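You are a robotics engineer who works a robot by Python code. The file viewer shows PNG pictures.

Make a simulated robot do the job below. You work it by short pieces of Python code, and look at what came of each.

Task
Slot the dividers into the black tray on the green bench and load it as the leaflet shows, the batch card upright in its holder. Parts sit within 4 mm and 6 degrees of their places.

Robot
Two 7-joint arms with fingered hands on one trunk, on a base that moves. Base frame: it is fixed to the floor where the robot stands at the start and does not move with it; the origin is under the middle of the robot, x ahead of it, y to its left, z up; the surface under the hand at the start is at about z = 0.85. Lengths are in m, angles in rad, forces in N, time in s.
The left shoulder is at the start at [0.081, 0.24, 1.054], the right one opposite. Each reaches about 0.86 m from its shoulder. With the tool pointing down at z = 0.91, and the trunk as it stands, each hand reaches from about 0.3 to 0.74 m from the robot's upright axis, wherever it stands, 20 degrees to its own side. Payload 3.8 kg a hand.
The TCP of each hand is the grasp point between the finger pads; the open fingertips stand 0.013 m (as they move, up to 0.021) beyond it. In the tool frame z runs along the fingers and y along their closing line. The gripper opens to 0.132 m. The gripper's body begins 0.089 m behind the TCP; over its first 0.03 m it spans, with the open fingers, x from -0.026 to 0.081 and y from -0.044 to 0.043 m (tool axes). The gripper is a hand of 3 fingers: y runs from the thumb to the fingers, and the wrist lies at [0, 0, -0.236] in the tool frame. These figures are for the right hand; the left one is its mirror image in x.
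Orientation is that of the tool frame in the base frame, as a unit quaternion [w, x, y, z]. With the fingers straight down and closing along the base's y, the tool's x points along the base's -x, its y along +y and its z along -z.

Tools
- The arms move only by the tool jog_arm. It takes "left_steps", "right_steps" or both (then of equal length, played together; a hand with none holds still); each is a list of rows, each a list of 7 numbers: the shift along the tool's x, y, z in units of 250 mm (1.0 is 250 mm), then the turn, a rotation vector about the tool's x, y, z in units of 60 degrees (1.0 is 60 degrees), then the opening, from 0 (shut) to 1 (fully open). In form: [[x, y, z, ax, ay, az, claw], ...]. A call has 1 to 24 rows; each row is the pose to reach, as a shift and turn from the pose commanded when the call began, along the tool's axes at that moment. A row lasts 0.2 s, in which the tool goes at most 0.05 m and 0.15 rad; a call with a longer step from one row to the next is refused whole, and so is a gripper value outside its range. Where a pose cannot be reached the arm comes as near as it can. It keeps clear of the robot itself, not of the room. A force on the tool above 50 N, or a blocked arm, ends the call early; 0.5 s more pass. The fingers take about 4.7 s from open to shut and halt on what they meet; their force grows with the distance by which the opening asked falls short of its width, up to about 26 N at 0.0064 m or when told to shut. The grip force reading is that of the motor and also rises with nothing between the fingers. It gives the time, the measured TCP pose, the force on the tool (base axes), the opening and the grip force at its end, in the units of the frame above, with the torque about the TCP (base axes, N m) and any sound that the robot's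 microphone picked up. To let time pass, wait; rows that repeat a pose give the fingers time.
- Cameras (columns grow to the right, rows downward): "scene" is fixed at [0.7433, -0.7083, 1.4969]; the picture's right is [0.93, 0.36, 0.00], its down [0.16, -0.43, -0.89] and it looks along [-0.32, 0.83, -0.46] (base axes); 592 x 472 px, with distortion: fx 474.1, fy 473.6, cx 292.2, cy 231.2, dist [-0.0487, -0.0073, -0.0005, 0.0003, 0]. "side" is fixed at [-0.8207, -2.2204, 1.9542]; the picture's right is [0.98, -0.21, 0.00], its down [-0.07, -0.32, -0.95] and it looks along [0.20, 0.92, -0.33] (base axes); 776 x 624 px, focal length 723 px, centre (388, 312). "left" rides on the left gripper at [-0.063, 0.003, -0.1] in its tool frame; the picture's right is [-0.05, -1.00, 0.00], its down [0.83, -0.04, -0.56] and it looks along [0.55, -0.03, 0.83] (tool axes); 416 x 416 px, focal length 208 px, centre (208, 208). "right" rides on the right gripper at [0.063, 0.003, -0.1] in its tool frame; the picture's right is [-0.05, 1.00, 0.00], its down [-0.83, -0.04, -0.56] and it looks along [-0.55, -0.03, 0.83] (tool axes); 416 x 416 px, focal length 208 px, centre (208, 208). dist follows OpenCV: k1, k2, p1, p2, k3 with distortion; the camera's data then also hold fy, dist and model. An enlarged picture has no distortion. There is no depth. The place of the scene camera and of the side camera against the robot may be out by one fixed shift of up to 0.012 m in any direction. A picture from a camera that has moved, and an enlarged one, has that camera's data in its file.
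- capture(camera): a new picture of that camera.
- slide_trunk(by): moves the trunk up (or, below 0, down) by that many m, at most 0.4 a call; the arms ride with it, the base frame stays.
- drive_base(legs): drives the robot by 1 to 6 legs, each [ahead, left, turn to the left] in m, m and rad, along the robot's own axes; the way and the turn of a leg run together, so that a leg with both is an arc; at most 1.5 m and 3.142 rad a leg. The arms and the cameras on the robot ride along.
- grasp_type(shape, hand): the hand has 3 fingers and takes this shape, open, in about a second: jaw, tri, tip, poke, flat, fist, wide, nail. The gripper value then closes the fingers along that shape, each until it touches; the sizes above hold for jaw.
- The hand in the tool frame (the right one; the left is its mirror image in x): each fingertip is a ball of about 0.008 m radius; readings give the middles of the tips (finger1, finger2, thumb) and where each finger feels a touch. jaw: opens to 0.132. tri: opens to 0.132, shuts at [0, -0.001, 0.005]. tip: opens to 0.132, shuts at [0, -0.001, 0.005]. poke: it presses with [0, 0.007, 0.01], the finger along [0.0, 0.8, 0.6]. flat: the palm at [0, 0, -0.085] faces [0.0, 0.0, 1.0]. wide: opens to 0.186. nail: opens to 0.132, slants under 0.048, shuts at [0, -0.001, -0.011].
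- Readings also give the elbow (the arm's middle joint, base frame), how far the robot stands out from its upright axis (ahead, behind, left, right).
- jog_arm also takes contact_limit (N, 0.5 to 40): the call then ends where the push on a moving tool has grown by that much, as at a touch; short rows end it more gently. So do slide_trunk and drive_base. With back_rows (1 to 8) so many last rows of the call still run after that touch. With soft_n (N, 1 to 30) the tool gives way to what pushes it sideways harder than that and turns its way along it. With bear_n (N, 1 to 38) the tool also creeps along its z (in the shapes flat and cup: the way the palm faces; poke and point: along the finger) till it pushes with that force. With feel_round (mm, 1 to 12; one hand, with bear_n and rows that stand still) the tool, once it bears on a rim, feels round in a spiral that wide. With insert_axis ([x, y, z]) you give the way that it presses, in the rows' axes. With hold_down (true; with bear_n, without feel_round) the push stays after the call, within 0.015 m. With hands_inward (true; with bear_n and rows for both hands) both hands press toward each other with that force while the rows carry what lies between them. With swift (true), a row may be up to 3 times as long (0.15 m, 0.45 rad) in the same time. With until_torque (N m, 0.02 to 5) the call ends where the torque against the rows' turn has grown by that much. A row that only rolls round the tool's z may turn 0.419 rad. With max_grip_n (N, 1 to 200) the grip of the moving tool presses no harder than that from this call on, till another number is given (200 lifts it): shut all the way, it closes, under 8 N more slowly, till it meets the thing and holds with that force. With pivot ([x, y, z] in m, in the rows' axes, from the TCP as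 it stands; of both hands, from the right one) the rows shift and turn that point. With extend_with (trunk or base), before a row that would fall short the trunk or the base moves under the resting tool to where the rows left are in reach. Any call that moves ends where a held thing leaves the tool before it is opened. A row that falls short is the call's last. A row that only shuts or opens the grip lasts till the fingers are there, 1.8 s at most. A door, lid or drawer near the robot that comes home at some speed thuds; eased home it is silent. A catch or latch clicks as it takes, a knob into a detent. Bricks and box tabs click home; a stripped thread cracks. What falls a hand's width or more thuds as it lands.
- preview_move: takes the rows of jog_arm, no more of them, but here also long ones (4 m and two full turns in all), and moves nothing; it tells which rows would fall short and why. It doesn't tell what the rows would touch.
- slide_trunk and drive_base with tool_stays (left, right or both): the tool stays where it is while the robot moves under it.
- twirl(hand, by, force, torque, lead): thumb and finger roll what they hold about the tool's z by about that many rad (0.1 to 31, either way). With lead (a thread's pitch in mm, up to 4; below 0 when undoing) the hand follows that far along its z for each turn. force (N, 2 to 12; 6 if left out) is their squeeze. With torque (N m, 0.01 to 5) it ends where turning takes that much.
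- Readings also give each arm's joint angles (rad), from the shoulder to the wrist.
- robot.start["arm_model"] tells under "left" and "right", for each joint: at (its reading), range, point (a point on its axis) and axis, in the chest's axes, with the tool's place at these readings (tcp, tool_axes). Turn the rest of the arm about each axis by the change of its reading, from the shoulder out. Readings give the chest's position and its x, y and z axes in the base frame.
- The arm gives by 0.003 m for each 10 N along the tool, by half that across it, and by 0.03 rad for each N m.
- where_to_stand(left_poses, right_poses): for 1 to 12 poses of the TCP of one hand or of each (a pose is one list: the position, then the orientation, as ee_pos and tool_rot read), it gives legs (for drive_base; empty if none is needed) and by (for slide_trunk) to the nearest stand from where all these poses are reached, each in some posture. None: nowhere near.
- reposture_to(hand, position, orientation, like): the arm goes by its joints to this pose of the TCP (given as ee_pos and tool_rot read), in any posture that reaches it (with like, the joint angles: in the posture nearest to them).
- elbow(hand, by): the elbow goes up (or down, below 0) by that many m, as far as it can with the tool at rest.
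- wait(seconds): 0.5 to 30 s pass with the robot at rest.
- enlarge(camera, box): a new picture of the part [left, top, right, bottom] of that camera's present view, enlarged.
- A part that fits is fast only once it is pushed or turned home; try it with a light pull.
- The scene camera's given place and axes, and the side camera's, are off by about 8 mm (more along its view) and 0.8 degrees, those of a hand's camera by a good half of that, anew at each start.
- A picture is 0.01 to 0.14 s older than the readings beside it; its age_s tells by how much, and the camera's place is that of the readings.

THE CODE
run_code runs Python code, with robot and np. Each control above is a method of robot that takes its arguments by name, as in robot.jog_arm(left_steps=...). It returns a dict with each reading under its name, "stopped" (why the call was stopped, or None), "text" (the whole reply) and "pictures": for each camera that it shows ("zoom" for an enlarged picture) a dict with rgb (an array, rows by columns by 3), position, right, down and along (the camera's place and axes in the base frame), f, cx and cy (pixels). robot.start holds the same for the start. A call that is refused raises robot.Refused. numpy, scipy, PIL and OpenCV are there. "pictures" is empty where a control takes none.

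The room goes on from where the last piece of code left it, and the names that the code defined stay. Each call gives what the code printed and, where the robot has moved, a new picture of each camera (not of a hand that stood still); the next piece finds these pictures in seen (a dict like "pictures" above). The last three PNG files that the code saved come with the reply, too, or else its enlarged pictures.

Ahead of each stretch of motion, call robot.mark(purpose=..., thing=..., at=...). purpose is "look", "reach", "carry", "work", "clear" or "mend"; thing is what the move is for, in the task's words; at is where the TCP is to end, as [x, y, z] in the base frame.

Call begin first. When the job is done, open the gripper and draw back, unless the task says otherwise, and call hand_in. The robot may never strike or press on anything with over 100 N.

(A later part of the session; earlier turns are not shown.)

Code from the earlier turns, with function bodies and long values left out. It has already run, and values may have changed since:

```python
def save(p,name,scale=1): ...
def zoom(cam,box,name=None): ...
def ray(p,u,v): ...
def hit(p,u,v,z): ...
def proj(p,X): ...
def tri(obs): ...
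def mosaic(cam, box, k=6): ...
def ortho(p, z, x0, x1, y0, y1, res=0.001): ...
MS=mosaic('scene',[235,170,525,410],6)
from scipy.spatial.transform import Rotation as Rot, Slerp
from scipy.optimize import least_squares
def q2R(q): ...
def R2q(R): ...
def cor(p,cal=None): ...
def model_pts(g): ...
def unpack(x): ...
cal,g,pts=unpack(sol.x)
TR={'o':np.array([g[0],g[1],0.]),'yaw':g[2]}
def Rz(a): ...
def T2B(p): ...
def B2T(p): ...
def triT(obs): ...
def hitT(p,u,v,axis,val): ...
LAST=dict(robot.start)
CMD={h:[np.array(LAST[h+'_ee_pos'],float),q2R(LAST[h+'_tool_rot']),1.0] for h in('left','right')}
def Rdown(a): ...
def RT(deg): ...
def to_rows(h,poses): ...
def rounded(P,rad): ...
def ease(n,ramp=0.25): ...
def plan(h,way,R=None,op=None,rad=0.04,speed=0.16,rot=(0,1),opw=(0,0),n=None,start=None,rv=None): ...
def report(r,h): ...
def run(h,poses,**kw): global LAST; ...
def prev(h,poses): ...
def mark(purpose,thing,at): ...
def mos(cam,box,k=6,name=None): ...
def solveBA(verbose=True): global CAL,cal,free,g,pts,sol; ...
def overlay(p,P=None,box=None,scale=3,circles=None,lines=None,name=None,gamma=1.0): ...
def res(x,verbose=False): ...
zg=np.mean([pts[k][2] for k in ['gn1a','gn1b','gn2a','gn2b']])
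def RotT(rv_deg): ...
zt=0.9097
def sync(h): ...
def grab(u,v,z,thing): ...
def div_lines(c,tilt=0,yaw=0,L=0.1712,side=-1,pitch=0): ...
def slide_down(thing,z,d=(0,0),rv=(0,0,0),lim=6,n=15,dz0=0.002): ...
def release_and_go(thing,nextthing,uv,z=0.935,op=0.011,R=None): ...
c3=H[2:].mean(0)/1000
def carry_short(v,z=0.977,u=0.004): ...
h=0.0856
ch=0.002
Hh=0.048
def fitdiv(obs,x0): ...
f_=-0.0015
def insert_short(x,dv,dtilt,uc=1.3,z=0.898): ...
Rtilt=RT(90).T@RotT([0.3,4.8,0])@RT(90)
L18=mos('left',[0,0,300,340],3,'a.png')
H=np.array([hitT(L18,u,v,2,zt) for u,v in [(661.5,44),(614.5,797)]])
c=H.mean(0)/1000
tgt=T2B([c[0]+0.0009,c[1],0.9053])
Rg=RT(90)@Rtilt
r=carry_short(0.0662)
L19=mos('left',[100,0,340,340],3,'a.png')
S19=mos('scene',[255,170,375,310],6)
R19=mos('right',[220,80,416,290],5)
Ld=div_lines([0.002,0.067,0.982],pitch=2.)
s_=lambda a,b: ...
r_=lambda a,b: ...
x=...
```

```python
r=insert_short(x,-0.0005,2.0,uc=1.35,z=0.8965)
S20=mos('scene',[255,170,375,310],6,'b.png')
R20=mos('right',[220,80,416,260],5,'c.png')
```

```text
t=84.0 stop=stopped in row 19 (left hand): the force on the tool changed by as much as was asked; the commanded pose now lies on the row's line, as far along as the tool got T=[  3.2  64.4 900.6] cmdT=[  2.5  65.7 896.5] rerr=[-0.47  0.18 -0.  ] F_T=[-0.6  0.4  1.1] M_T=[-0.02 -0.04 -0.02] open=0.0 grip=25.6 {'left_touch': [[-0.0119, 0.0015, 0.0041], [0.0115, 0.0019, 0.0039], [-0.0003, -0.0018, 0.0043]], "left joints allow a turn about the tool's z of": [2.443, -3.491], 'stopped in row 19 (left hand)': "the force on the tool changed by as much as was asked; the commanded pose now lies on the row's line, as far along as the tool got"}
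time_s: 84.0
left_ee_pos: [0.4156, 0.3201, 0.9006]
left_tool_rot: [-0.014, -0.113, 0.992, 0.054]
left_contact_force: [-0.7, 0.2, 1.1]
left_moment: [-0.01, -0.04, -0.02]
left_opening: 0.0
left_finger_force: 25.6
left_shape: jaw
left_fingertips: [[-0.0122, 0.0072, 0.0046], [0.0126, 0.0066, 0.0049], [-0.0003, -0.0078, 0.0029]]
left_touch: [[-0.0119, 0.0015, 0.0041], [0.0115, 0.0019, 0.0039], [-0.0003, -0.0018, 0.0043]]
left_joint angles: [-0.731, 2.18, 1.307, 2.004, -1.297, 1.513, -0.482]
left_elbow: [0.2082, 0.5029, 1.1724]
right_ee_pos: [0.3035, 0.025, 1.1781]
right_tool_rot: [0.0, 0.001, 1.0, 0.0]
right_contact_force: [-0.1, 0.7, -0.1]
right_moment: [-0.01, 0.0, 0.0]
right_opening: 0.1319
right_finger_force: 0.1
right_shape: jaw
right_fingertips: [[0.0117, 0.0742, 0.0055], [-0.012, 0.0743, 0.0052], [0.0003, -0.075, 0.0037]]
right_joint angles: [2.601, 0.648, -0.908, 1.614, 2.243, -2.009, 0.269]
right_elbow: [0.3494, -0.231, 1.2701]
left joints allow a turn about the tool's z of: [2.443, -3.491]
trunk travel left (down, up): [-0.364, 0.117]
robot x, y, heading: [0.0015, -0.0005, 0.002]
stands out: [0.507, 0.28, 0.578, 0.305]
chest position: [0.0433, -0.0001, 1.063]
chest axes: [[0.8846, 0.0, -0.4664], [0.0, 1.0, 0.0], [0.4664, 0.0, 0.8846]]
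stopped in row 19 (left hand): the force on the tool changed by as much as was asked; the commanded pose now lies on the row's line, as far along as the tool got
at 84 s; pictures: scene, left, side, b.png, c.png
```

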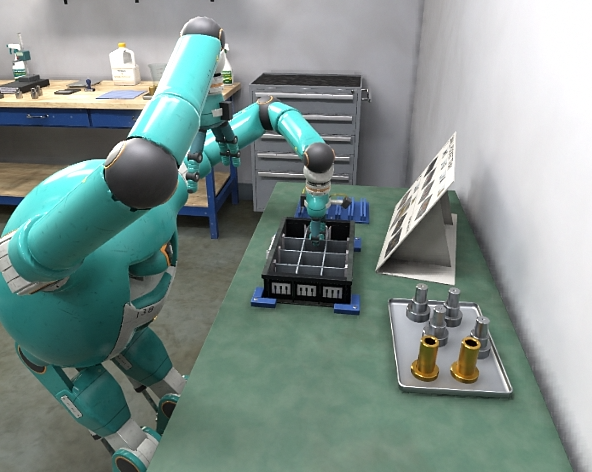

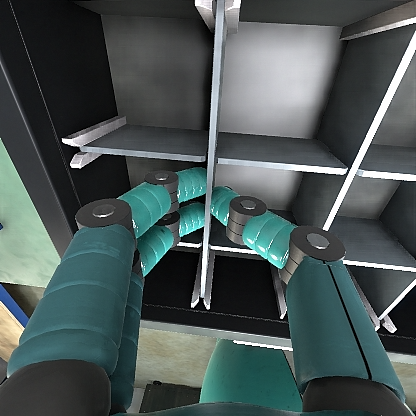

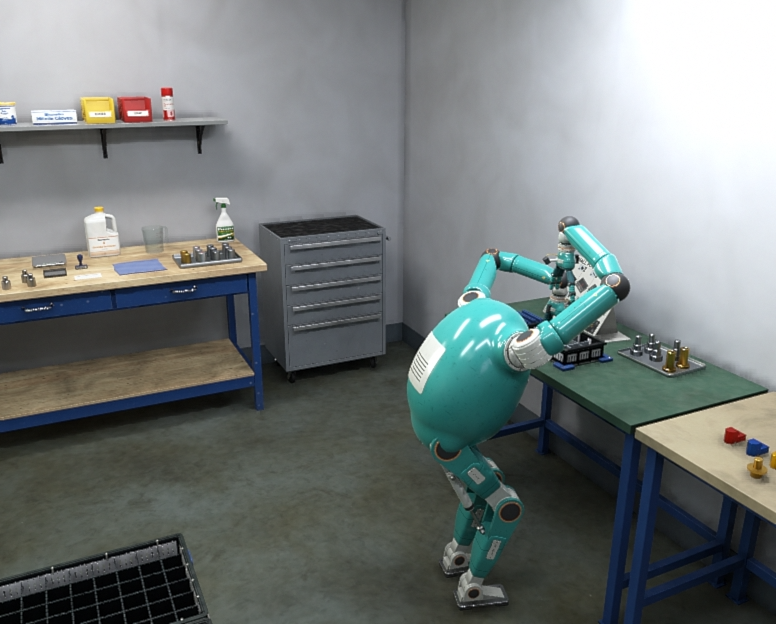

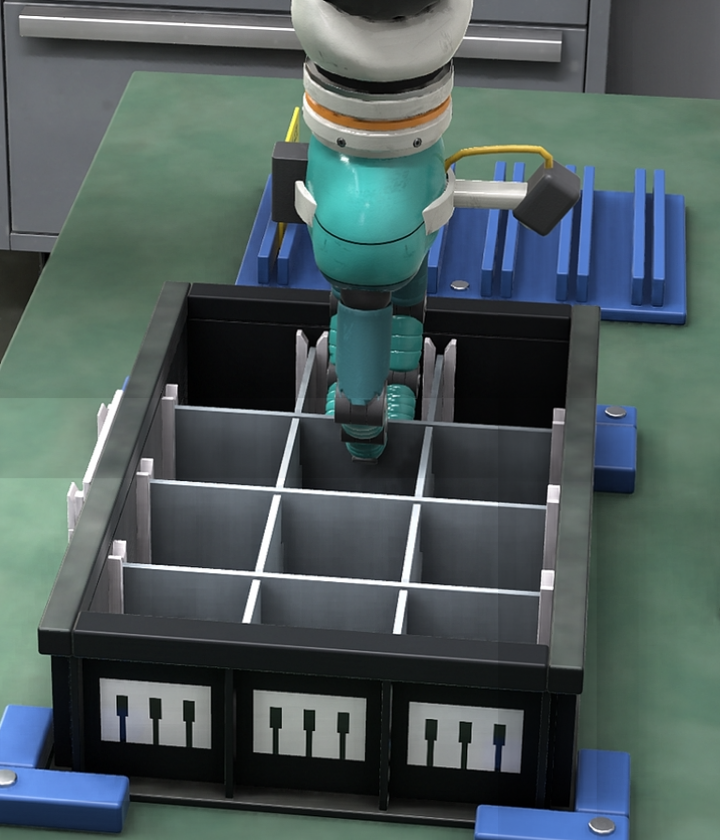

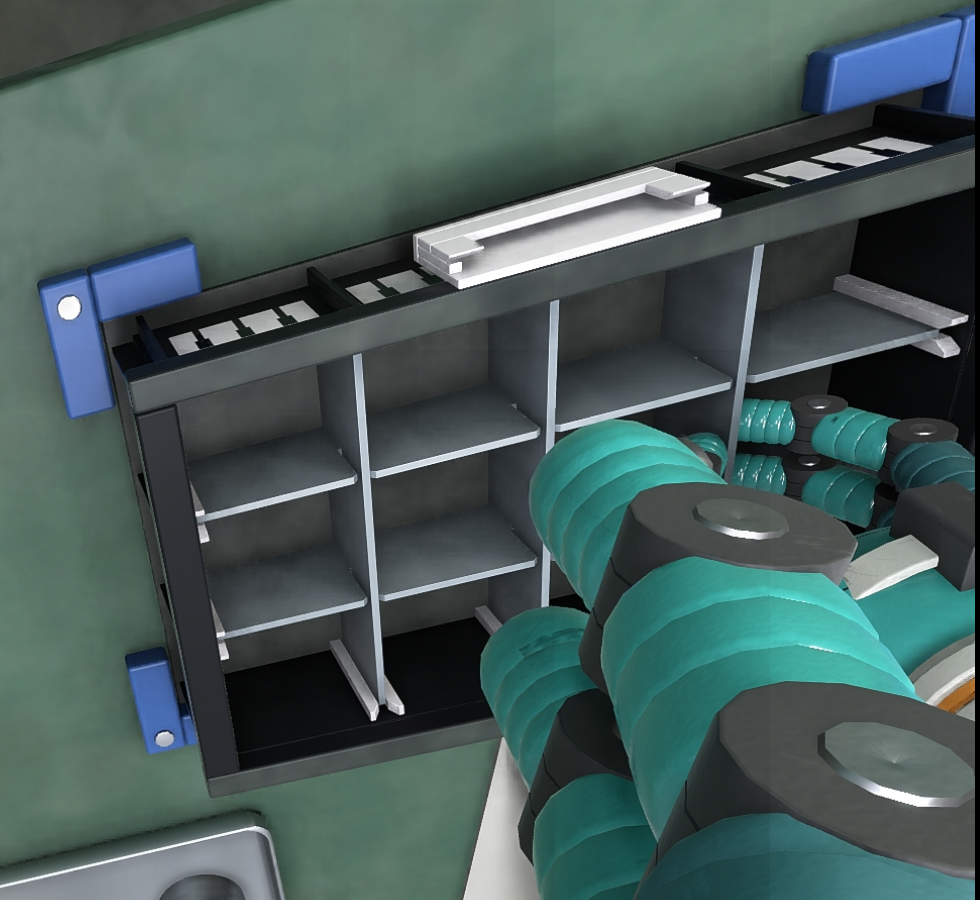

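```python
PT={k:B2T(pts[k]) for k in 'ABCDEF'}
def pose(pT,R): return [float(v) for v in T2B(pT)]+R2q(R)
cells={'E':(0.001,0.0336),'F':(0.001,-0.0336),'A':(0.059,0.102),'B':(-0.057,0.102),'C':(-0.057,-0.102),'D':(0.059,-0.102)}
for deg in (0,90,-90):
    P=[pose([PT[k][0],PT[k][1],0.925],RT(deg)) for k in 'ABDEF']+[pose([PT[k][0],PT[k][1],1.02],RT(deg)) for k in 'BD']+[pose([*cells[k],0.93],RT(deg)) for k in 'ABCD']
    r=robot.where_to_stand(right_poses=P); print(deg,r['text'])
r=robot.where_to_stand(left_poses=P); print('left',r['text'])
def cyl(c,prof,n=40):
    t=np.linspace(0,2*np.pi,n)
    return [T2B(np.stack([c[0]+r*np.cos(t),c[1]+r*np.sin(t),np.full(n,c[2]-d)],1)) for r,d in prof]
SH=[(0.011,0.001),(0.011,0.034),(0.016,0.035),(0.016,0.059),(0.0235,0.060),(0.0235,0.08)]
BU=[(0.015,0.001),(0.015,0.068),(0.0238,0.069),(0.0238,0.078)]
Ls=sum([cyl(PT[k],SH) for k in 'ABCD'],[])+sum([cyl(PT[k],BU) for k in 'EF'],[])
overlay(MS,box=[1000,660,1600,1320],scale=2,lines=Ls,name='a.png')
Sd=mos('side',[380,280,680,620],3,'b.png')
```

```text
0 legs: [[0.15, -0.075, 0.0], [0.0, 0.0, 1.047]]
by: 0.0
90 legs: [[0.15, -0.075, 0.0], [0.0, 0.0, 1.047]]
by: 0.0
-90 legs: [[0.15, -0.075, 0.0], [0.0, 0.0, 1.047]]
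by: 0.0
left legs: [[0.075, -0.075, 0.0], [0.0, 0.0, -1.571]]
by: 0.1
at 84 s; pictures: scene, side, a.png, b.png
```

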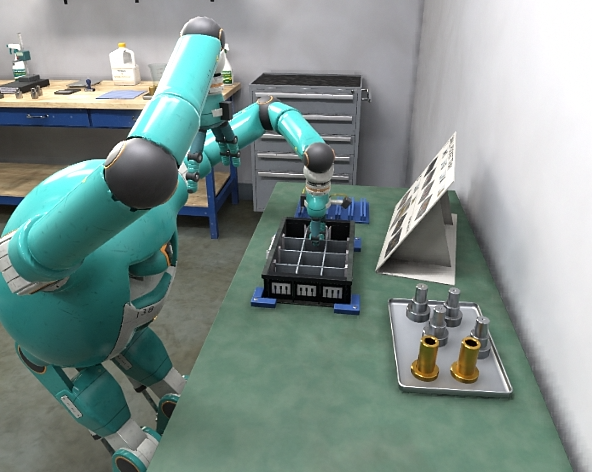

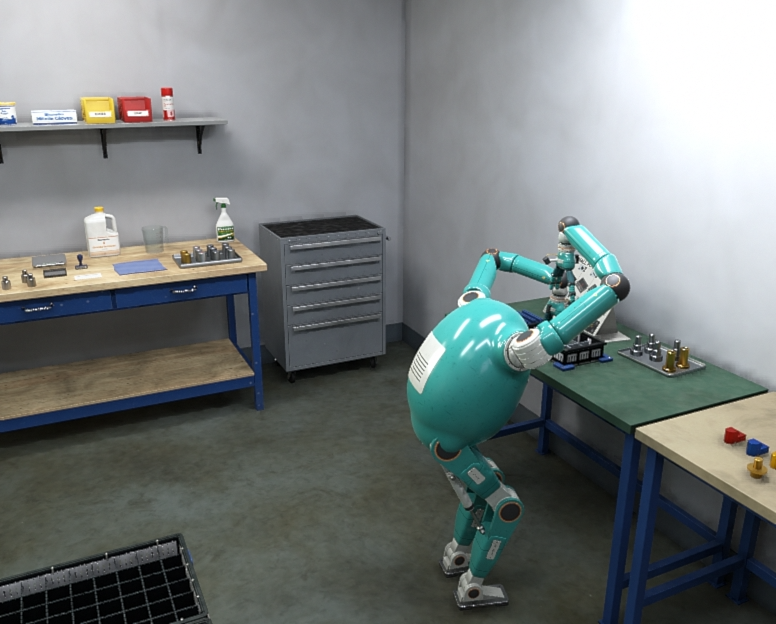

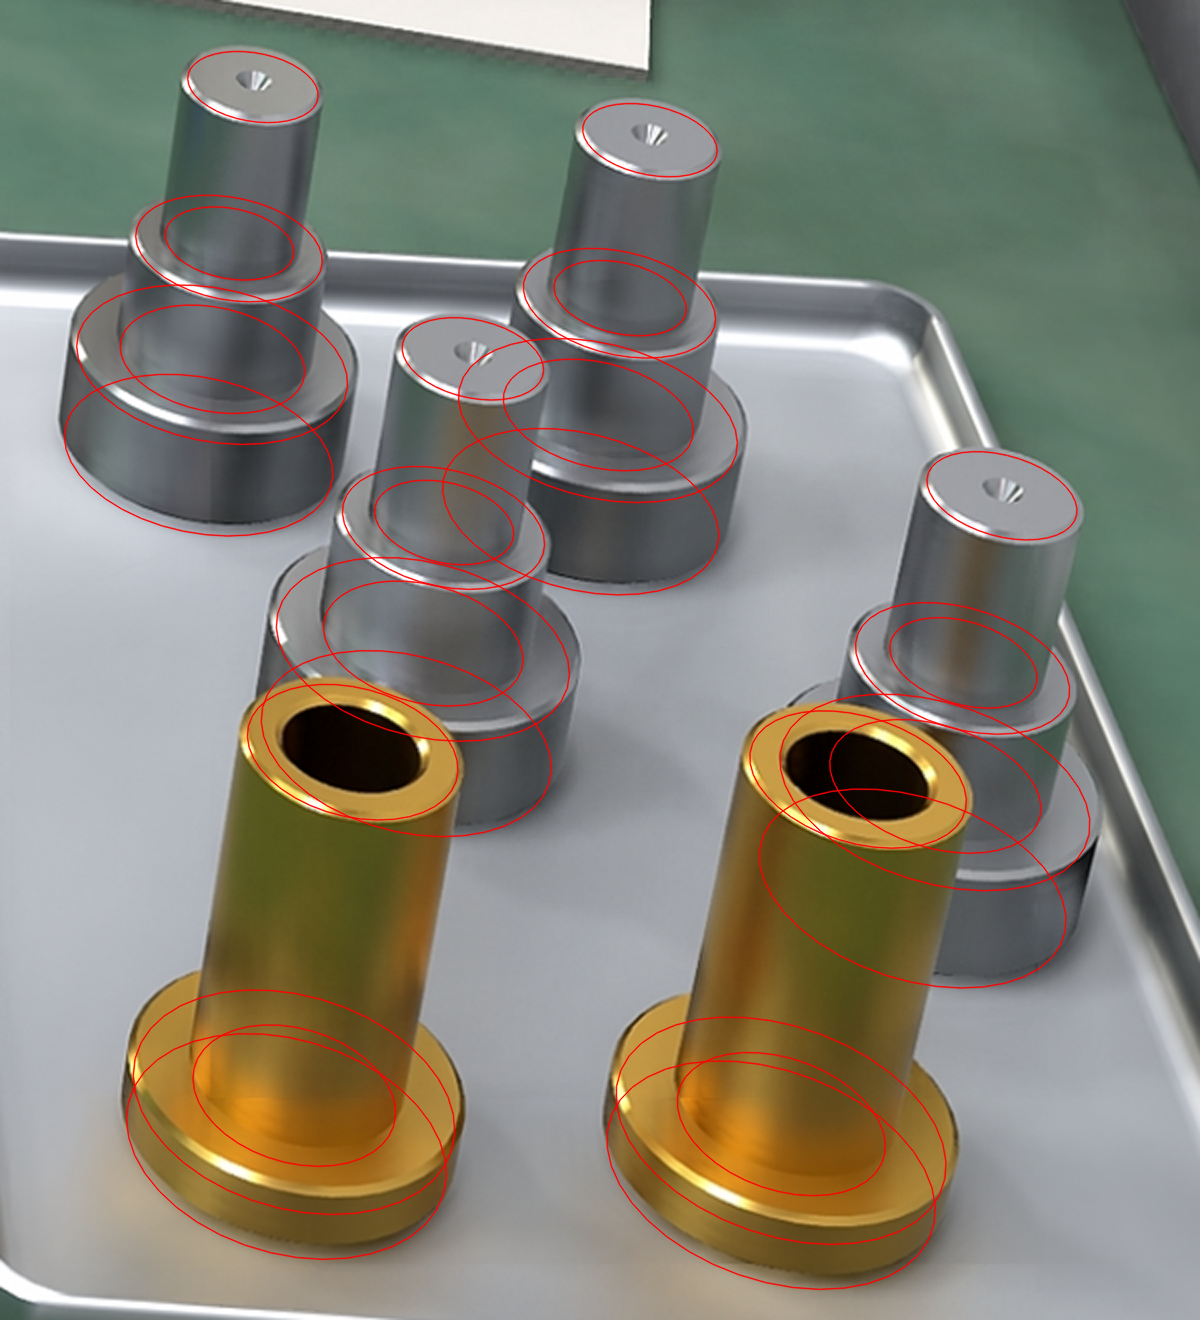

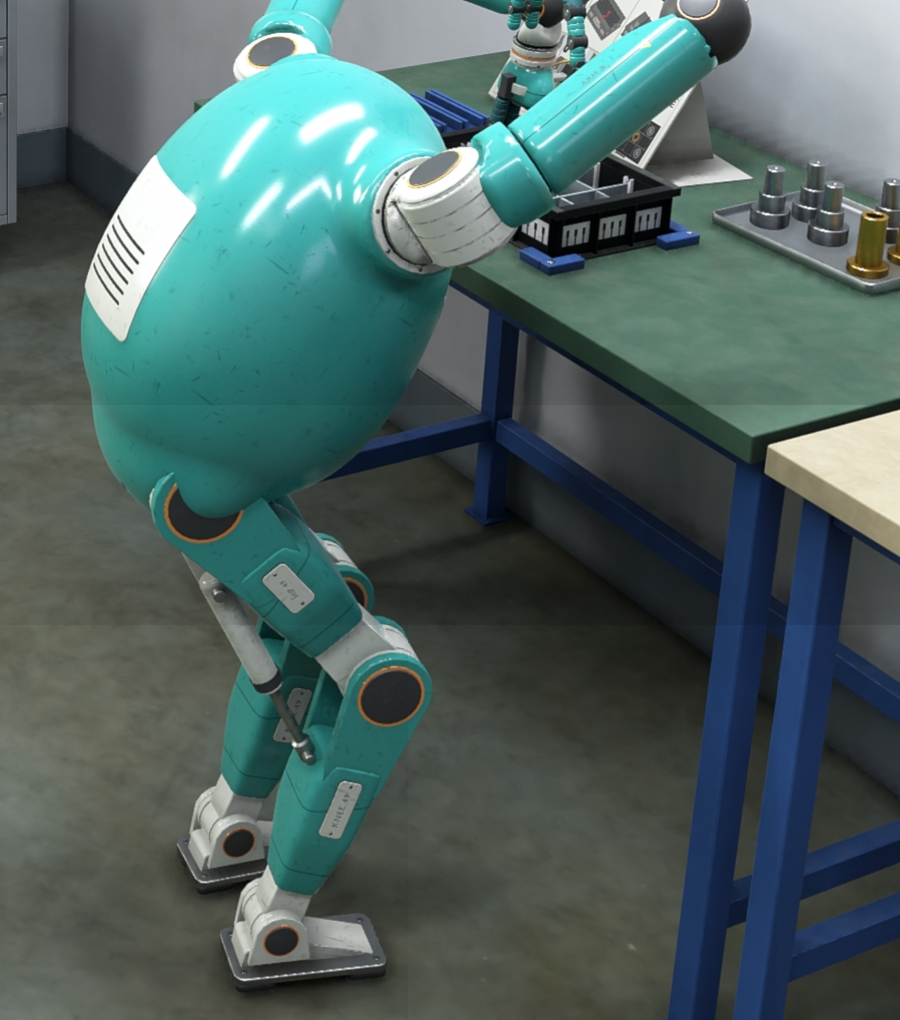

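```python
AM=robot.start['arm_model']
def fk(h,q):
    m=AM[h]; R=np.eye(3); t=np.zeros(3); el=None
    for i in range(7):
        a=np.array(m['axis'][i]);a/=np.linalg.norm(a);p=np.array(m['point'][i])
        if i==3: el=R@p+t
        Ri=Rot.from_rotvec(a*(q[i]-m['at'][i])).as_matrix()
        t=R@(p-Ri@p)+t; R=R@Ri
    return R@np.array(m['tcp'])+t, R@np.array(m['tool_axes']).T, el
Cax=np.array(robot.start['chest axes']).T; Cp=np.array([0.0411,0.001,1.0635])
p,R,e=fk('left',LAST['left_joint angles']); print(Cax@p+Cp,LAST['left_ee_pos'])
def ik(h,stand,pT,Rw,q0,margin=0.08):
    Rb=Rz(TR['yaw']+np.radians(stand[2])); ob=T2B([stand[0],stand[1],0])
    pc=Cax.T@(Rb.T@(T2B(pT)-ob)-Cp); Rc=Cax.T@Rb.T@Rw
    rg=np.array(AM[h]['range']); lo=rg[:,0]+margin;hi=rg[:,1]-margin
    q0=np.clip(q0,lo+1e-3,hi-1e-3)
    def f(q):
        p,R,_=fk(h,q); return np.r_[(p-pc)*10,Rot.from_matrix(R@Rc.T).as_rotvec()*2,(q-q0)*0.01]
    s=least_squares(f,q0,bounds=(lo,hi)); 
    el=B2T(Rb@(Cax@fk(h,s.x)[2]+Cp)+ob)
    return s.x,np.linalg.norm(s.fun[:3])/10,np.linalg.norm(s.fun[3:6])/2,el
seq=[('E',45,(0.001,0.0336),45),('F',45,(0.001,-0.0336),45),('A',50,(0.059,0.102),142),('B',80,(0.059,-0.102),38),('D',0,(-0.057,-0.102),-38),('C',-100,(-0.057,0.102),-142)]
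for stand in [(-0.40,-0.16,30),(-0.40,-0.19,38)]:
    print(stand); q=np.array(LAST['right_joint angles'])
    for k,d1,cc,d2 in seq:
        for nm,pT,d in [(k,[PT[k][0],PT[k][1],1.02],d1),(k,[PT[k][0],PT[k][1],0.925],d1),('cell',[*cc,1.02],d2),('cell',[*cc,0.925],d2)]:
            q,e1,e2,el=ik('right',stand,pT,RT(d),q); print(nm,pT[2],q.round(2),round(e1,3),round(e2,3),el.round(2))
    q=np.array(LAST['left_joint angles'])
    for pT,d in [([-0.065,0.36,0.91],90),([-0.105,0,0.99],90),([-0.105,0,0.93],90),([-0.105,0,0.93],0),([-0.105,0,0.93],-90),([-0.065,0.36,0.91],-90)]:
        q,e1,e2,el=ik('left',stand,pT,RT(d),q); print('L',pT,d,q.round(2),round(e1,3),round(e2,3))
```

```text
[0.4133 0.3223 0.9006] [0.4156, 0.3201, 0.9006]
(-0.4, -0.16, 30)
E 1.02 [ 2.08  1.77 -1.26  1.54  1.84 -1.86 -1.54] 0.0 0.0 [ 0.03 -0.52  1.16]
E 0.925 [ 1.92  1.82 -1.37  1.68  1.83 -1.58 -1.53] 0.0 0.0 [ 0.02 -0.53  1.15]
cell 1.02 [ 2.44  0.9  -1.38  1.74  2.04 -1.64 -0.45] 0.0 0.0 [ 0.07 -0.25  1.22]
cell 0.925 [ 2.3   0.89 -1.46  1.87  1.88 -1.48 -0.38] 0.0 0.0 [ 0.09 -0.25  1.18]
F 1.02 [ 2.25  1.58 -1.52  1.14  1.79 -1.82 -1.76] 0.0 0.0 [ 0.06 -0.47  1.18]
F 0.925 [ 2.08  1.63 -1.58  1.3   1.84 -1.58 -1.72] 0.0 0.0 [ 0.06 -0.48  1.15]
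cell 1.02 [ 2.55  1.12 -1.52  1.96  2.13 -1.56 -0.48] 0.0 0.0 [ 0.07 -0.32  1.25]
cell 0.925 [ 2.41  1.1  -1.61  2.09  1.94 -1.37 -0.4 ] 0.0 0.0 [ 0.09 -0.32  1.21]
A 1.02 [ 2.39  1.37 -1.62  1.4   1.93 -1.73 -1.39] 0.0 0.0 [ 0.08 -0.4   1.2 ]
A 0.925 [ 2.24  1.4  -1.67  1.53  1.88 -1.51 -1.34] 0.0 0.0 [ 0.09 -0.41  1.17]
cell 1.02 [ 2.42  0.71 -1.43  1.31  1.97 -1.7  -2.38] 0.0 0.0 [ 0.06 -0.19  1.21]
cell 0.925 [ 2.28  0.72 -1.48  1.45  1.87 -1.53 -2.32] 0.0 0.0 [ 0.08 -0.2   1.16]
B 1.02 [ 2.31  1.23 -1.57  1.02  1.86 -1.77 -2.15] 0.0 0.0 [ 0.09 -0.36  1.19]
B 0.925 [ 2.16  1.28 -1.6   1.19  1.86 -1.57 -2.09] 0.0 0.0 [ 0.1  -0.38  1.15]
cell 1.02 [ 2.56  1.36 -1.6   1.99  2.1  -1.6  -0.56] 0.0 0.0 [ 0.06 -0.4   1.23]
cell 0.925 [ 2.4   1.35 -1.68  2.13  1.93 -1.4  -0.5 ] 0.0 0.0 [ 0.08 -0.4   1.2 ]
D 1.02 [ 2.36  1.32 -1.75  0.85  1.91 -1.76 -1.03] 0.0 0.0 [ 0.09 -0.39  1.19]
D 0.925 [ 2.2   1.38 -1.77  1.05  1.93 -1.54 -0.96] 0.0 0.0 [ 0.09 -0.41  1.16]
cell 1.02 [ 2.89  1.27 -1.79  2.26  2.29 -1.39  1.02] 0.0 0.0 [ 0.03 -0.39  1.29]
cell 0.925 [ 2.73  1.21 -1.89  2.41  2.03 -1.17  1.15] 0.0 0.0 [ 0.05 -0.36  1.27]
C 1.02 [ 2.66  1.46 -2.07  1.35  2.04 -1.63  1.  ] 0.0 0.0 [ 0.05 -0.44  1.23]
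C 0.925 [ 2.52  1.49 -2.12  1.49  2.   -1.4   1.04] 0.0 0.0 [ 0.06 -0.44  1.2 ]
cell 1.02 [ 2.89  0.61 -1.96  1.57  2.46 -1.29  2.63] 0.0 0.0 [-0.03 -0.19  1.32]
cell 0.925 [ 2.78  0.56 -2.03  1.7   2.36 -1.06  2.71] 0.0 0.0 [-0.02 -0.16  1.29]
L [-0.065, 0.36, 0.91] 90 [-0.98  2.49  1.57  1.45 -1.3   1.51  0.12] 0.003 0.018
L [-0.105, 0, 0.99] 90 [-0.51  2.49  1.57  2.25 -1.    1.12  0.96] 0.063 0.341
L [-0.105, 0, 0.93] 90 [-0.68  2.49  1.57  2.32 -1.18  1.04  1.01] 0.067 0.349
L [-0.105, 0, 0.93] 0 [-0.68  2.49  1.57  2.32 -1.18  1.04 -0.56] 0.067 0.349
L [-0.105, 0, 0.93] -90 [-0.68  2.49  1.57  2.32 -1.18  1.04 -2.13] 0.067 0.349
L [-0.065, 0.36, 0.91] -90 [-1.07  2.49  1.72  1.5  -1.39  1.56 -2.92] 0.007 0.059
(-0.4, -0.19, 38)
E 1.02 [ 2.15  1.95 -1.36  1.63  1.86 -1.86 -1.48] 0.0 0.0 [ 0.04 -0.53  1.16]
E 0.925 [ 2.03  2.   -1.51  1.77  1.84 -1.56 -1.48] 0.0 0.0 [ 0.03 -0.54  1.16]
cell 1.02 [ 2.49  1.01 -1.49  1.77  2.07 -1.6  -0.4 ] 0.0 0.0 [ 0.09 -0.25  1.23]
cell 0.925 [ 2.35  1.   -1.56  1.9   1.92 -1.43 -0.34] 0.0 0.0 [ 0.1  -0.25  1.19]
F 1.02 [ 2.33  1.77 -1.61  1.27  1.8  -1.83 -1.69] 0.0 0.0 [ 0.07 -0.48  1.17]
F 0.925 [ 2.17  1.81 -1.71  1.41  1.85 -1.56 -1.66] 0.0 0.0 [ 0.07 -0.5   1.16]
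cell 1.02 [ 2.62  1.21 -1.63  2.    2.15 -1.53 -0.42] 0.0 0.0 [ 0.08 -0.32  1.25]
cell 0.925 [ 2.47  1.19 -1.71  2.13  1.96 -1.34 -0.34] 0.0 0.0 [ 0.1  -0.31  1.22]
A 1.02 [ 2.47  1.52 -1.73  1.49  1.94 -1.72 -1.32] 0.0 0.0 [ 0.09 -0.41  1.2 ]
A 0.925 [ 2.32  1.55 -1.79  1.62  1.89 -1.49 -1.28] 0.0 0.0 [ 0.1  -0.42  1.18]
cell 1.02 [ 2.44  0.83 -1.51  1.36  2.   -1.66 -2.33] 0.0 0.0 [ 0.08 -0.19  1.22]
cell 0.925 [ 2.3   0.84 -1.57  1.49  1.91 -1.49 -2.27] 0.0 0.0 [ 0.09 -0.19  1.18]
B 1.02 [ 2.36  1.41 -1.66  1.15  1.89 -1.76 -2.07] 0.0 0.0 [ 0.11 -0.38  1.19]
B 0.925 [ 2.2   1.46 -1.7   1.31  1.88 -1.53 -2.02] 0.0 0.0 [ 0.11 -0.39  1.16]
cell 1.02 [ 2.61  1.46 -1.67  2.04  2.11 -1.61 -0.49] 0.0 0.0 [ 0.09 -0.4   1.23]
cell 0.925 [ 2.45  1.47 -1.76  2.18  1.93 -1.4  -0.43] 0.0 0.0 [ 0.1 -0.4  1.2]
D 1.02 [ 2.43  1.52 -1.82  1.02  1.89 -1.75 -0.94] 0.0 0.0 [ 0.1  -0.41  1.19]
D 0.925 [ 2.27  1.57 -1.87  1.19  1.93 -1.52 -0.88] 0.0 0.0 [ 0.1  -0.43  1.17]
cell 1.02 [ 2.89  1.34 -1.8   2.29  2.28 -1.42  1.13] 0.0 0.0 [ 0.06 -0.38  1.28]
cell 0.925 [ 2.89  1.24 -2.11  2.43  2.07 -1.09  1.19] 0.001 0.004 [ 0.06 -0.35  1.29]
C 1.02 [ 2.88  1.61 -2.3   1.44  2.02 -1.63  1.07] 0.0 0.0 [ 0.07 -0.45  1.23]
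C 0.925 [ 2.74  1.64 -2.36  1.58  1.98 -1.39  1.11] 0.0 0.0 [ 0.08 -0.46  1.2 ]
cell 1.02 [ 2.89  0.69 -2.02  1.59  2.45 -1.28  2.69] 0.0 0.0 [-0.01 -0.19  1.32]
cell 0.925 [ 2.78  0.64 -2.09  1.72  2.35 -1.05  2.77] 0.0 0.0 [-0.   -0.16  1.29]
L [-0.065, 0.36, 0.91] 90 [-0.97  2.49  1.57  1.5  -1.32  1.31  0.03] 0.035 0.2
L [-0.105, 0, 0.99] 90 [-0.54  2.49  1.57  2.23 -1.03  1.06  0.81] 0.075 0.399
L [-0.105, 0, 0.93] 90 [-0.71  2.49  1.57  2.3  -1.21  0.99  0.86] 0.08 0.404
L [-0.105, 0, 0.93] 0 [-0.71  2.49  1.57  2.3  -1.21  0.99 -0.71] 0.08 0.404
L [-0.105, 0, 0.93] -90 [-0.71  2.49  1.57  2.3  -1.21  0.99 -2.29] 0.08 0.404
L [-0.065, 0.36, 0.91] -90 [-1.01  2.49  1.63  1.58 -1.43  1.33 -2.92] 0.036 0.234
at 84 s; pictures: none, as the robot has not moved
```

```python
n_=np.array([0.35,0.937,0]);e_=np.array([0.937,-0.35,0])
for u,v in [(447,290),(425,350),(380,430),(300,490),(432,690)]:
    o,d=ray(cor(Sd),u,v); X=o+d*(-(o@n_))/(d@n_); print(round(X@e_,3),round(X[2],3))
p,Rc,_=CMD['left']; pT=B2T(p)
tgt=T2B([pT[0]+0.03,pT[1],1.02])
mark('clear','short divider',tgt)
run('left',[(p,Rc,0.011/0.132)]); sync('left'); pT=B2T(CMD['left'][0])
r=run('left',plan('left',[T2B([pT[0],pT[1],0.97]),tgt],RT(47),op=0.02,opw=(0.3,1),rad=0.03,rot=(0.3,1),speed=0.12))
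S21=mos('scene',[255,170,375,310],6,'b.png')
```

```text
0.169 0.906
0.148 0.828
0.101 0.719
0.01 0.63
0.184 0.362
t=85.3 stop=None T=[  4.9  66.3 901.3] cmdT=[  3.2  64.4 900.6] rerr=[-0.47  0.18  0.11] F_T=[0.1 0.1 0. ] M_T=[0.01 0.02 0.02] open=0.0112 grip=0.1 {'left_mean force': [-0.22, -0.1, 0.69], 'right_mean force': [0.02, -0.1, -0.02], "left joints allow a turn about the tool's z of": [2.443, -3.491]}
t=87.7 stop=None T=[  32.3   62.2 1018.8] cmdT=[  33.2   64.4 1020. ] rerr=[-0.18  0.19  0.  ] F_T=[0.7 0.2 0.1] M_T=[-0.02 -0.01  0.01] open=0.0197 grip=0.0 {"left joints allow a turn about the tool's z of": [3.142, -2.793]}
at 88 s; pictures: scene, left, side, b.png
```

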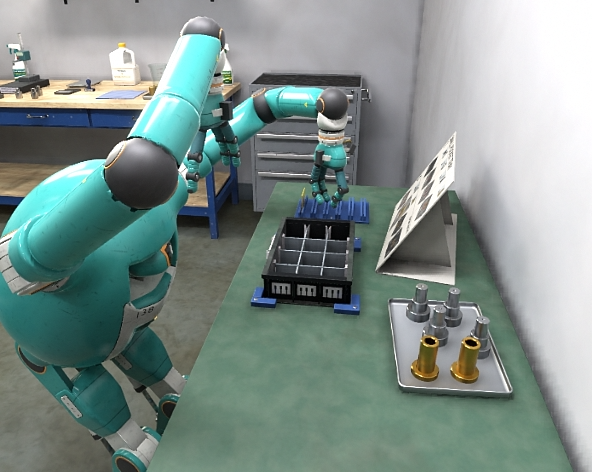

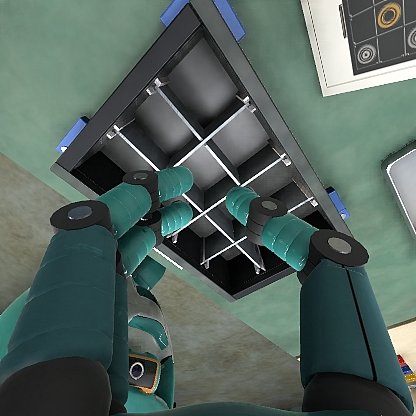

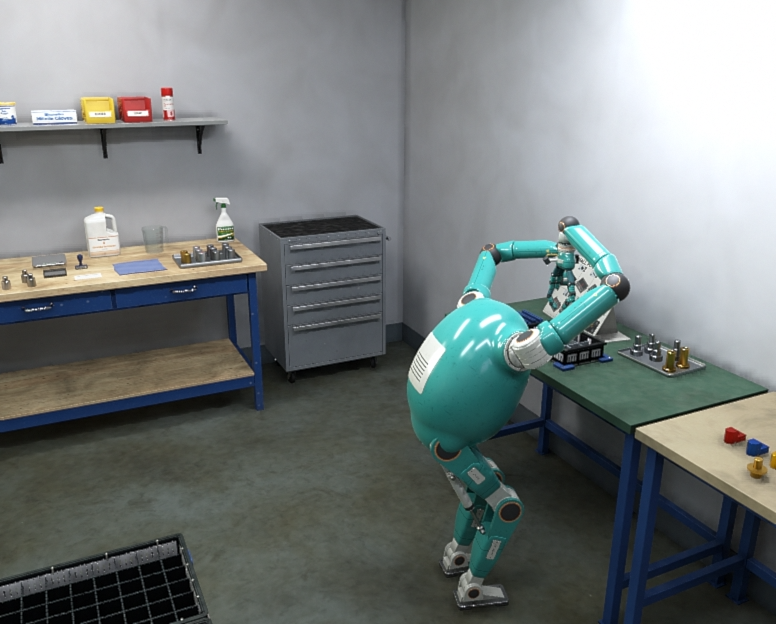

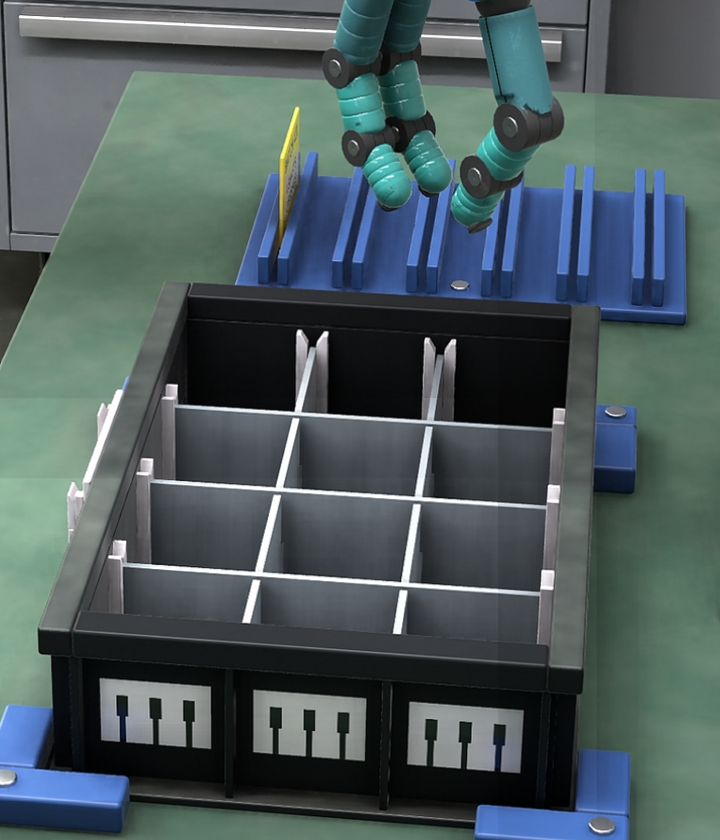

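```python
L21=mos('left',[30,0,416,320],3)
def leg_to(u,v,deg):
    x,y,hd=LAST['robot x, y, heading']; d=Rz(-hd)@(T2B([u,v,0])-[x,y,0]); th=TR['yaw']+np.radians(deg)-hd
    V=np.array([[np.sin(th),-(1-np.cos(th))],[1-np.cos(th),np.sin(th)]])/th
    a=np.linalg.solve(V,d[:2]); return [float(a[0]),float(a[1]),float(th)]
leg=leg_to(-0.405,-0.16,30); print(leg)
mark('reach','bush',T2B([-0.155,0.012,1.178]))
r=robot.drive_base(legs=[leg]); LAST=r; print(r['text'])
for hnd in('left','right'): CMD[hnd][0]=np.array(r[hnd+'_ee_pos']); CMD[hnd][1]=q2R(r[hnd+'_tool_rot'])
print(B2T([*r['robot x, y, heading'][:2],0]),B2T(CMD['left'][0]),B2T(CMD['right'][0]))
L22=mos('left',[0,0,416,416],3,'a.png')
R22=mos('right',[0,0,416,416],3,'b.png')
```

```text
[0.06743653943244206, -0.015474216359429412, 0.7484482873579501]
time_s: 90.1
left_ee_pos: [0.174, 0.5494, 1.0182]
left_tool_rot: [0.0, 0.778, -0.628, 0.002]
left_contact_force: [-0.1, -0.3, 0.0]
left_moment: [0.0, 0.01, -0.01]
left_opening: 0.0197
left_finger_force: 0.0
left_shape: jaw
left_fingertips: [[-0.0125, 0.0177, 0.0043], [0.0118, 0.0163, 0.0044], [0.0002, -0.0181, 0.0042]]
left_joint angles: [-0.541, 2.187, 1.395, 1.742, -1.115, 1.724, 0.175]
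left_elbow: [-0.1159, 0.5136, 1.1972]
right_ee_pos: [0.2714, 0.2314, 1.1776]
right_tool_rot: [0.0, -0.36, 0.933, 0.001]
right_contact_force: [0.0, -0.1, -0.1]
right_moment: [-0.03, -0.01, 0.02]
right_opening: 0.1319
right_finger_force: 0.1
right_shape: jaw
right_fingertips: [[0.0117, 0.0742, 0.0055], [-0.012, 0.0743, 0.0052], [0.0003, -0.075, 0.0037]]
right_joint angles: [2.602, 0.648, -0.908, 1.613, 2.244, -2.011, 0.269]
right_elbow: [0.4819, 0.0681, 1.2709]
trunk travel left (down, up): [-0.364, 0.117]
robot x, y, heading: [0.067, 0.0112, 0.736]
stands out: [0.504, 0.28, 0.57, 0.305]
chest position: [0.0981, 0.0384, 1.0626]
chest axes: [[0.6529, 0.5964, -0.4669], [-0.6744, 0.7384, 0.0001], [0.3448, 0.3148, 0.8843]]
[-0.4059 -0.1582  0.    ] [-0.1806  0.3422  1.0182] [-0.1572  0.0104  1.1776]
at 90 s; pictures: scene, right, left, side, a.png, b.png
```

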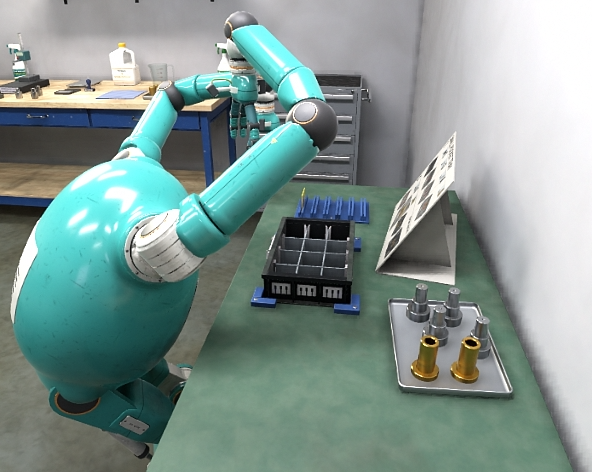

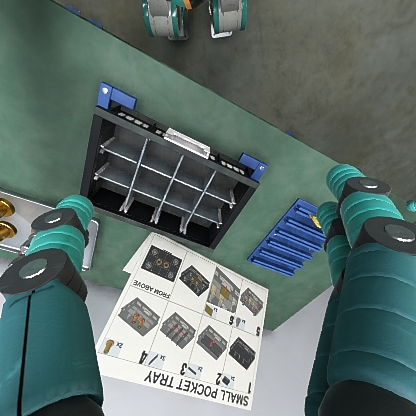

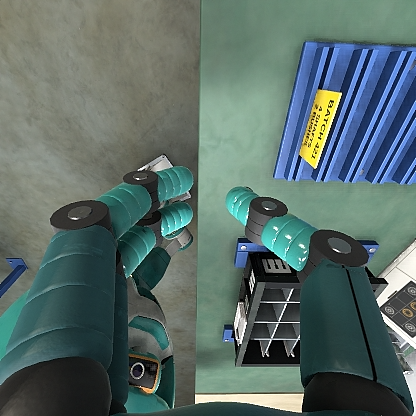

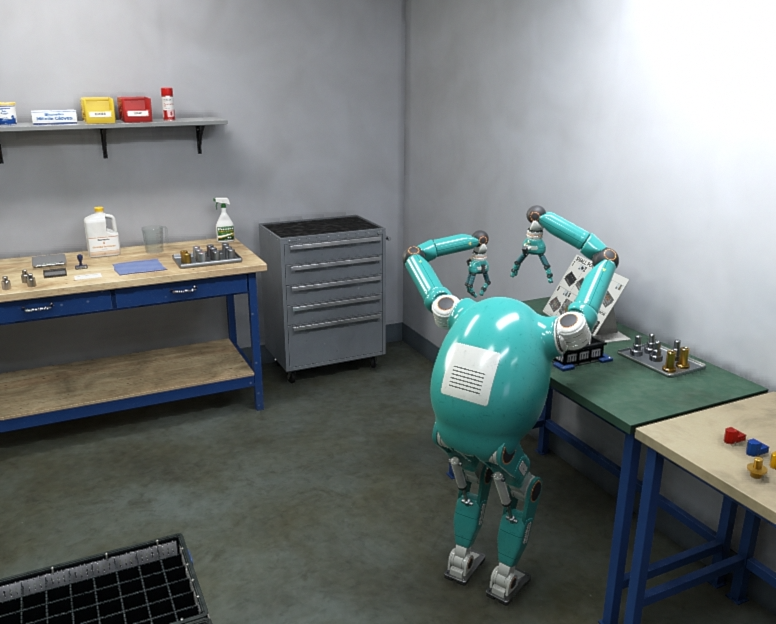

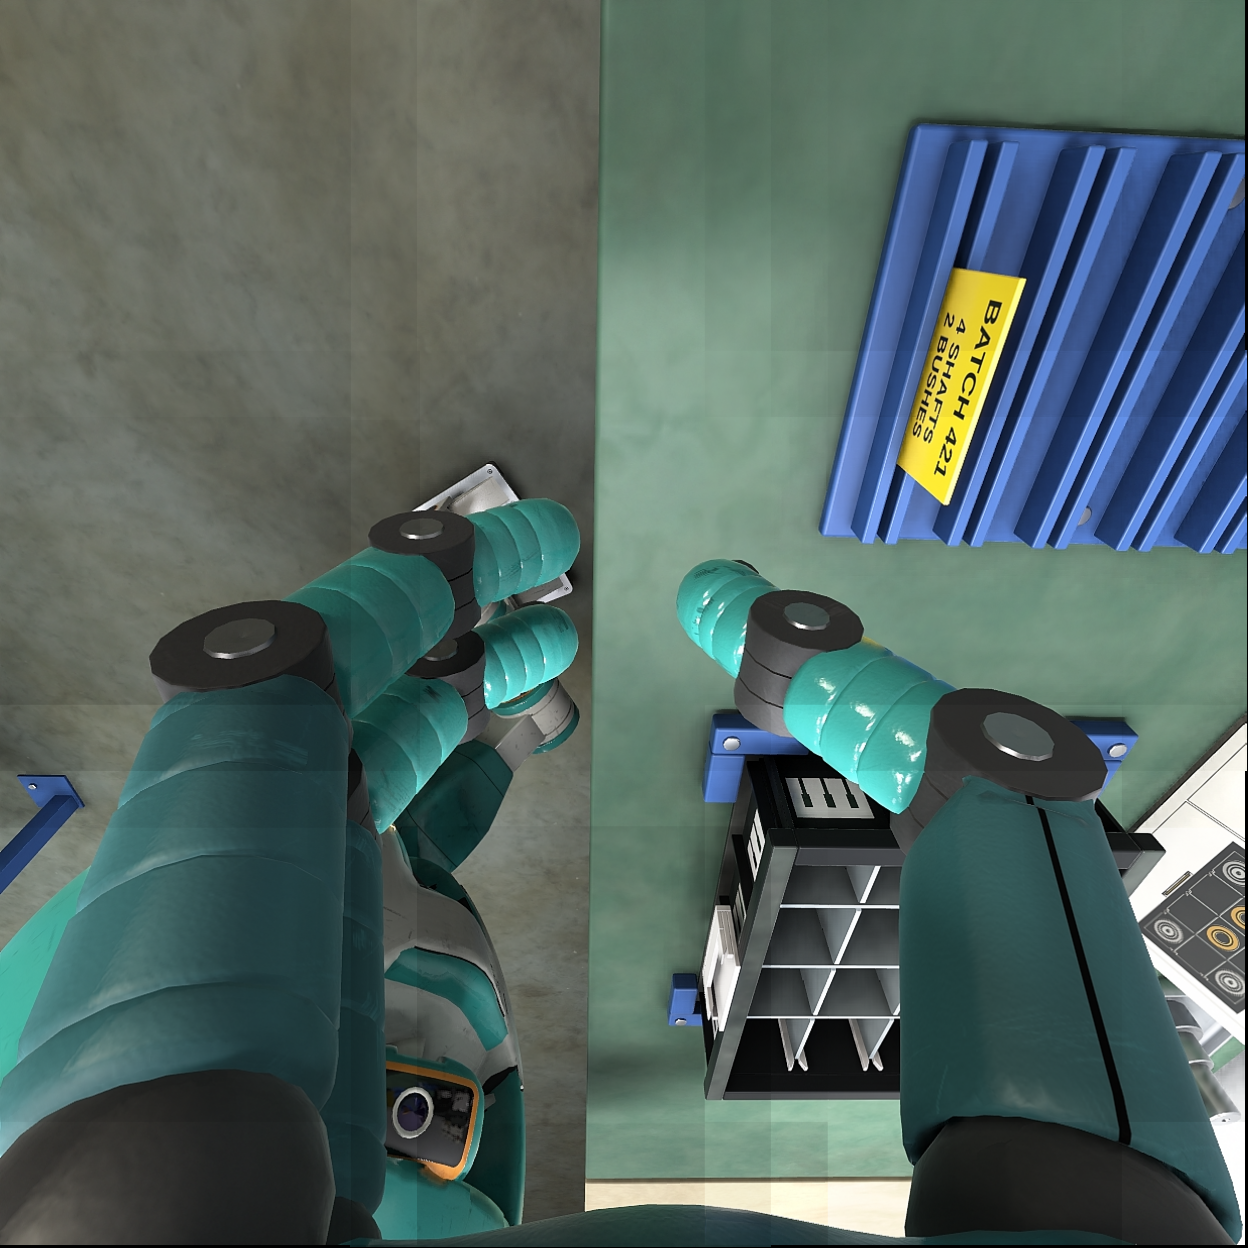

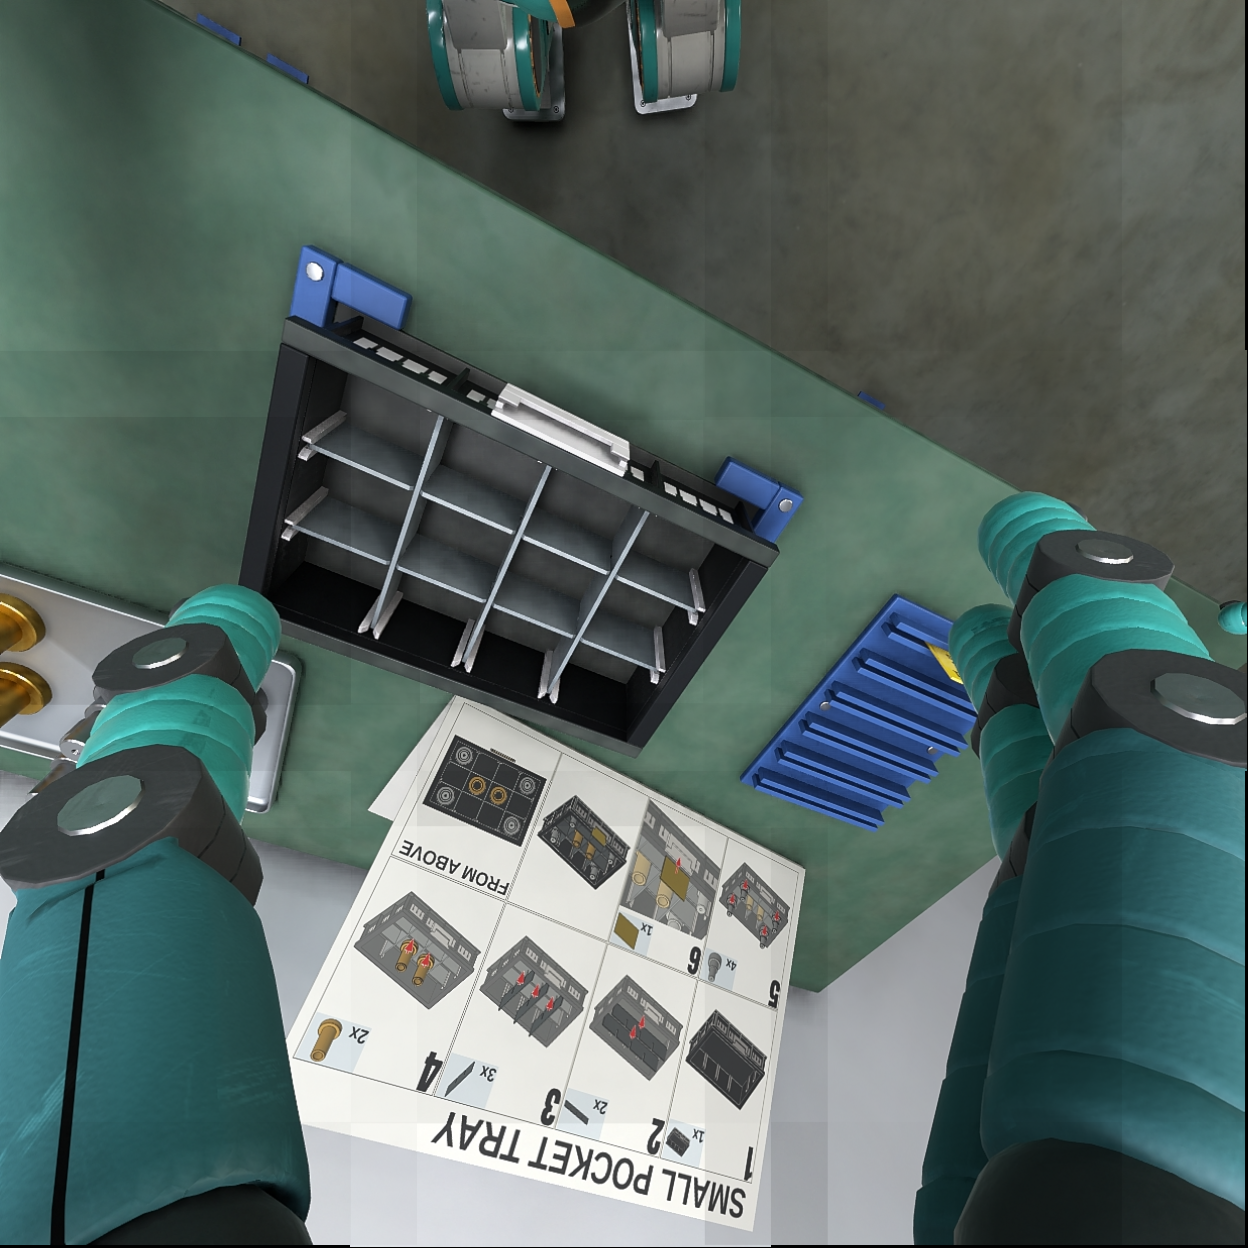

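```python
for p,k,u,v in [(L22,'Snl',731.5,744),(L22,'Sfl',1118,751),(L22,'Snr',681,1022),(R22,'Snr',314,271),(R22,'Snl',785.5,505.5),(R22,'R1',825,706),(R22,'C',74.5,748)]:
    print(p['cam'],k,hitT(p,u,v,2,pts[k][2])-B2T(pts[k])*1000)
tgt=T2B([PT['E'][0]+0.001,PT['E'][1]-0.001,0.975])
ps=plan('right',[T2B([PT['E'][0]+0.001,PT['E'][1]-0.001,1.04]),tgt],RT(45),op=0.05,rad=[(0.2,0.06)],rot=(0,0.9),speed=0.2,n=20)
r=prev('right',ps)
pp=[]
for k,d1,cc,d2 in seq:
    for pT,d in [([PT[k][0],PT[k][1],1.02],d1),([PT[k][0],PT[k][1],0.925],d1),([*cc,1.02],d2),([*cc,0.925],d2)]: pp.append((T2B(pT),RT(d),0.3))
try: r=prev('right',pp[:16])
except Exception as e: print(e)
try: r=prev('right',pp[12:])
except Exception as e: print(e)
```

```text
left Snl [-2.2648 -1.8117 -0.0451]
left Sfl [-0.7352 -2.3117 -0.0451]
left Snr [-1.9648 -4.0883 -0.0451]
right Snr [-0.1648 -3.3883 -0.0451]
right Snl [-0.6648 -3.3117 -0.0451]
right R1 [-0.9472 -3.045   0.0342]
right C [-0.725  -4.1075  0.002 ]
20 every row is in reach
right fingertips at the last pose, as now bent (base frame): [[0.673, 0.015, 0.97], [0.686, 0.036, 0.97], [0.806, -0.053, 0.971]]
16 every row is in reach
right fingertips at the last pose, as now bent (base frame): [[0.444, 0.208, 0.92], [0.46, 0.227, 0.92], [0.568, 0.124, 0.921]]
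12 every row is in reach
right fingertips at the last pose, as now bent (base frame): [[0.415, 0.306, 0.92], [0.4, 0.287, 0.92], [0.292, 0.39, 0.921]]
at 90 s; pictures: scene, side
```

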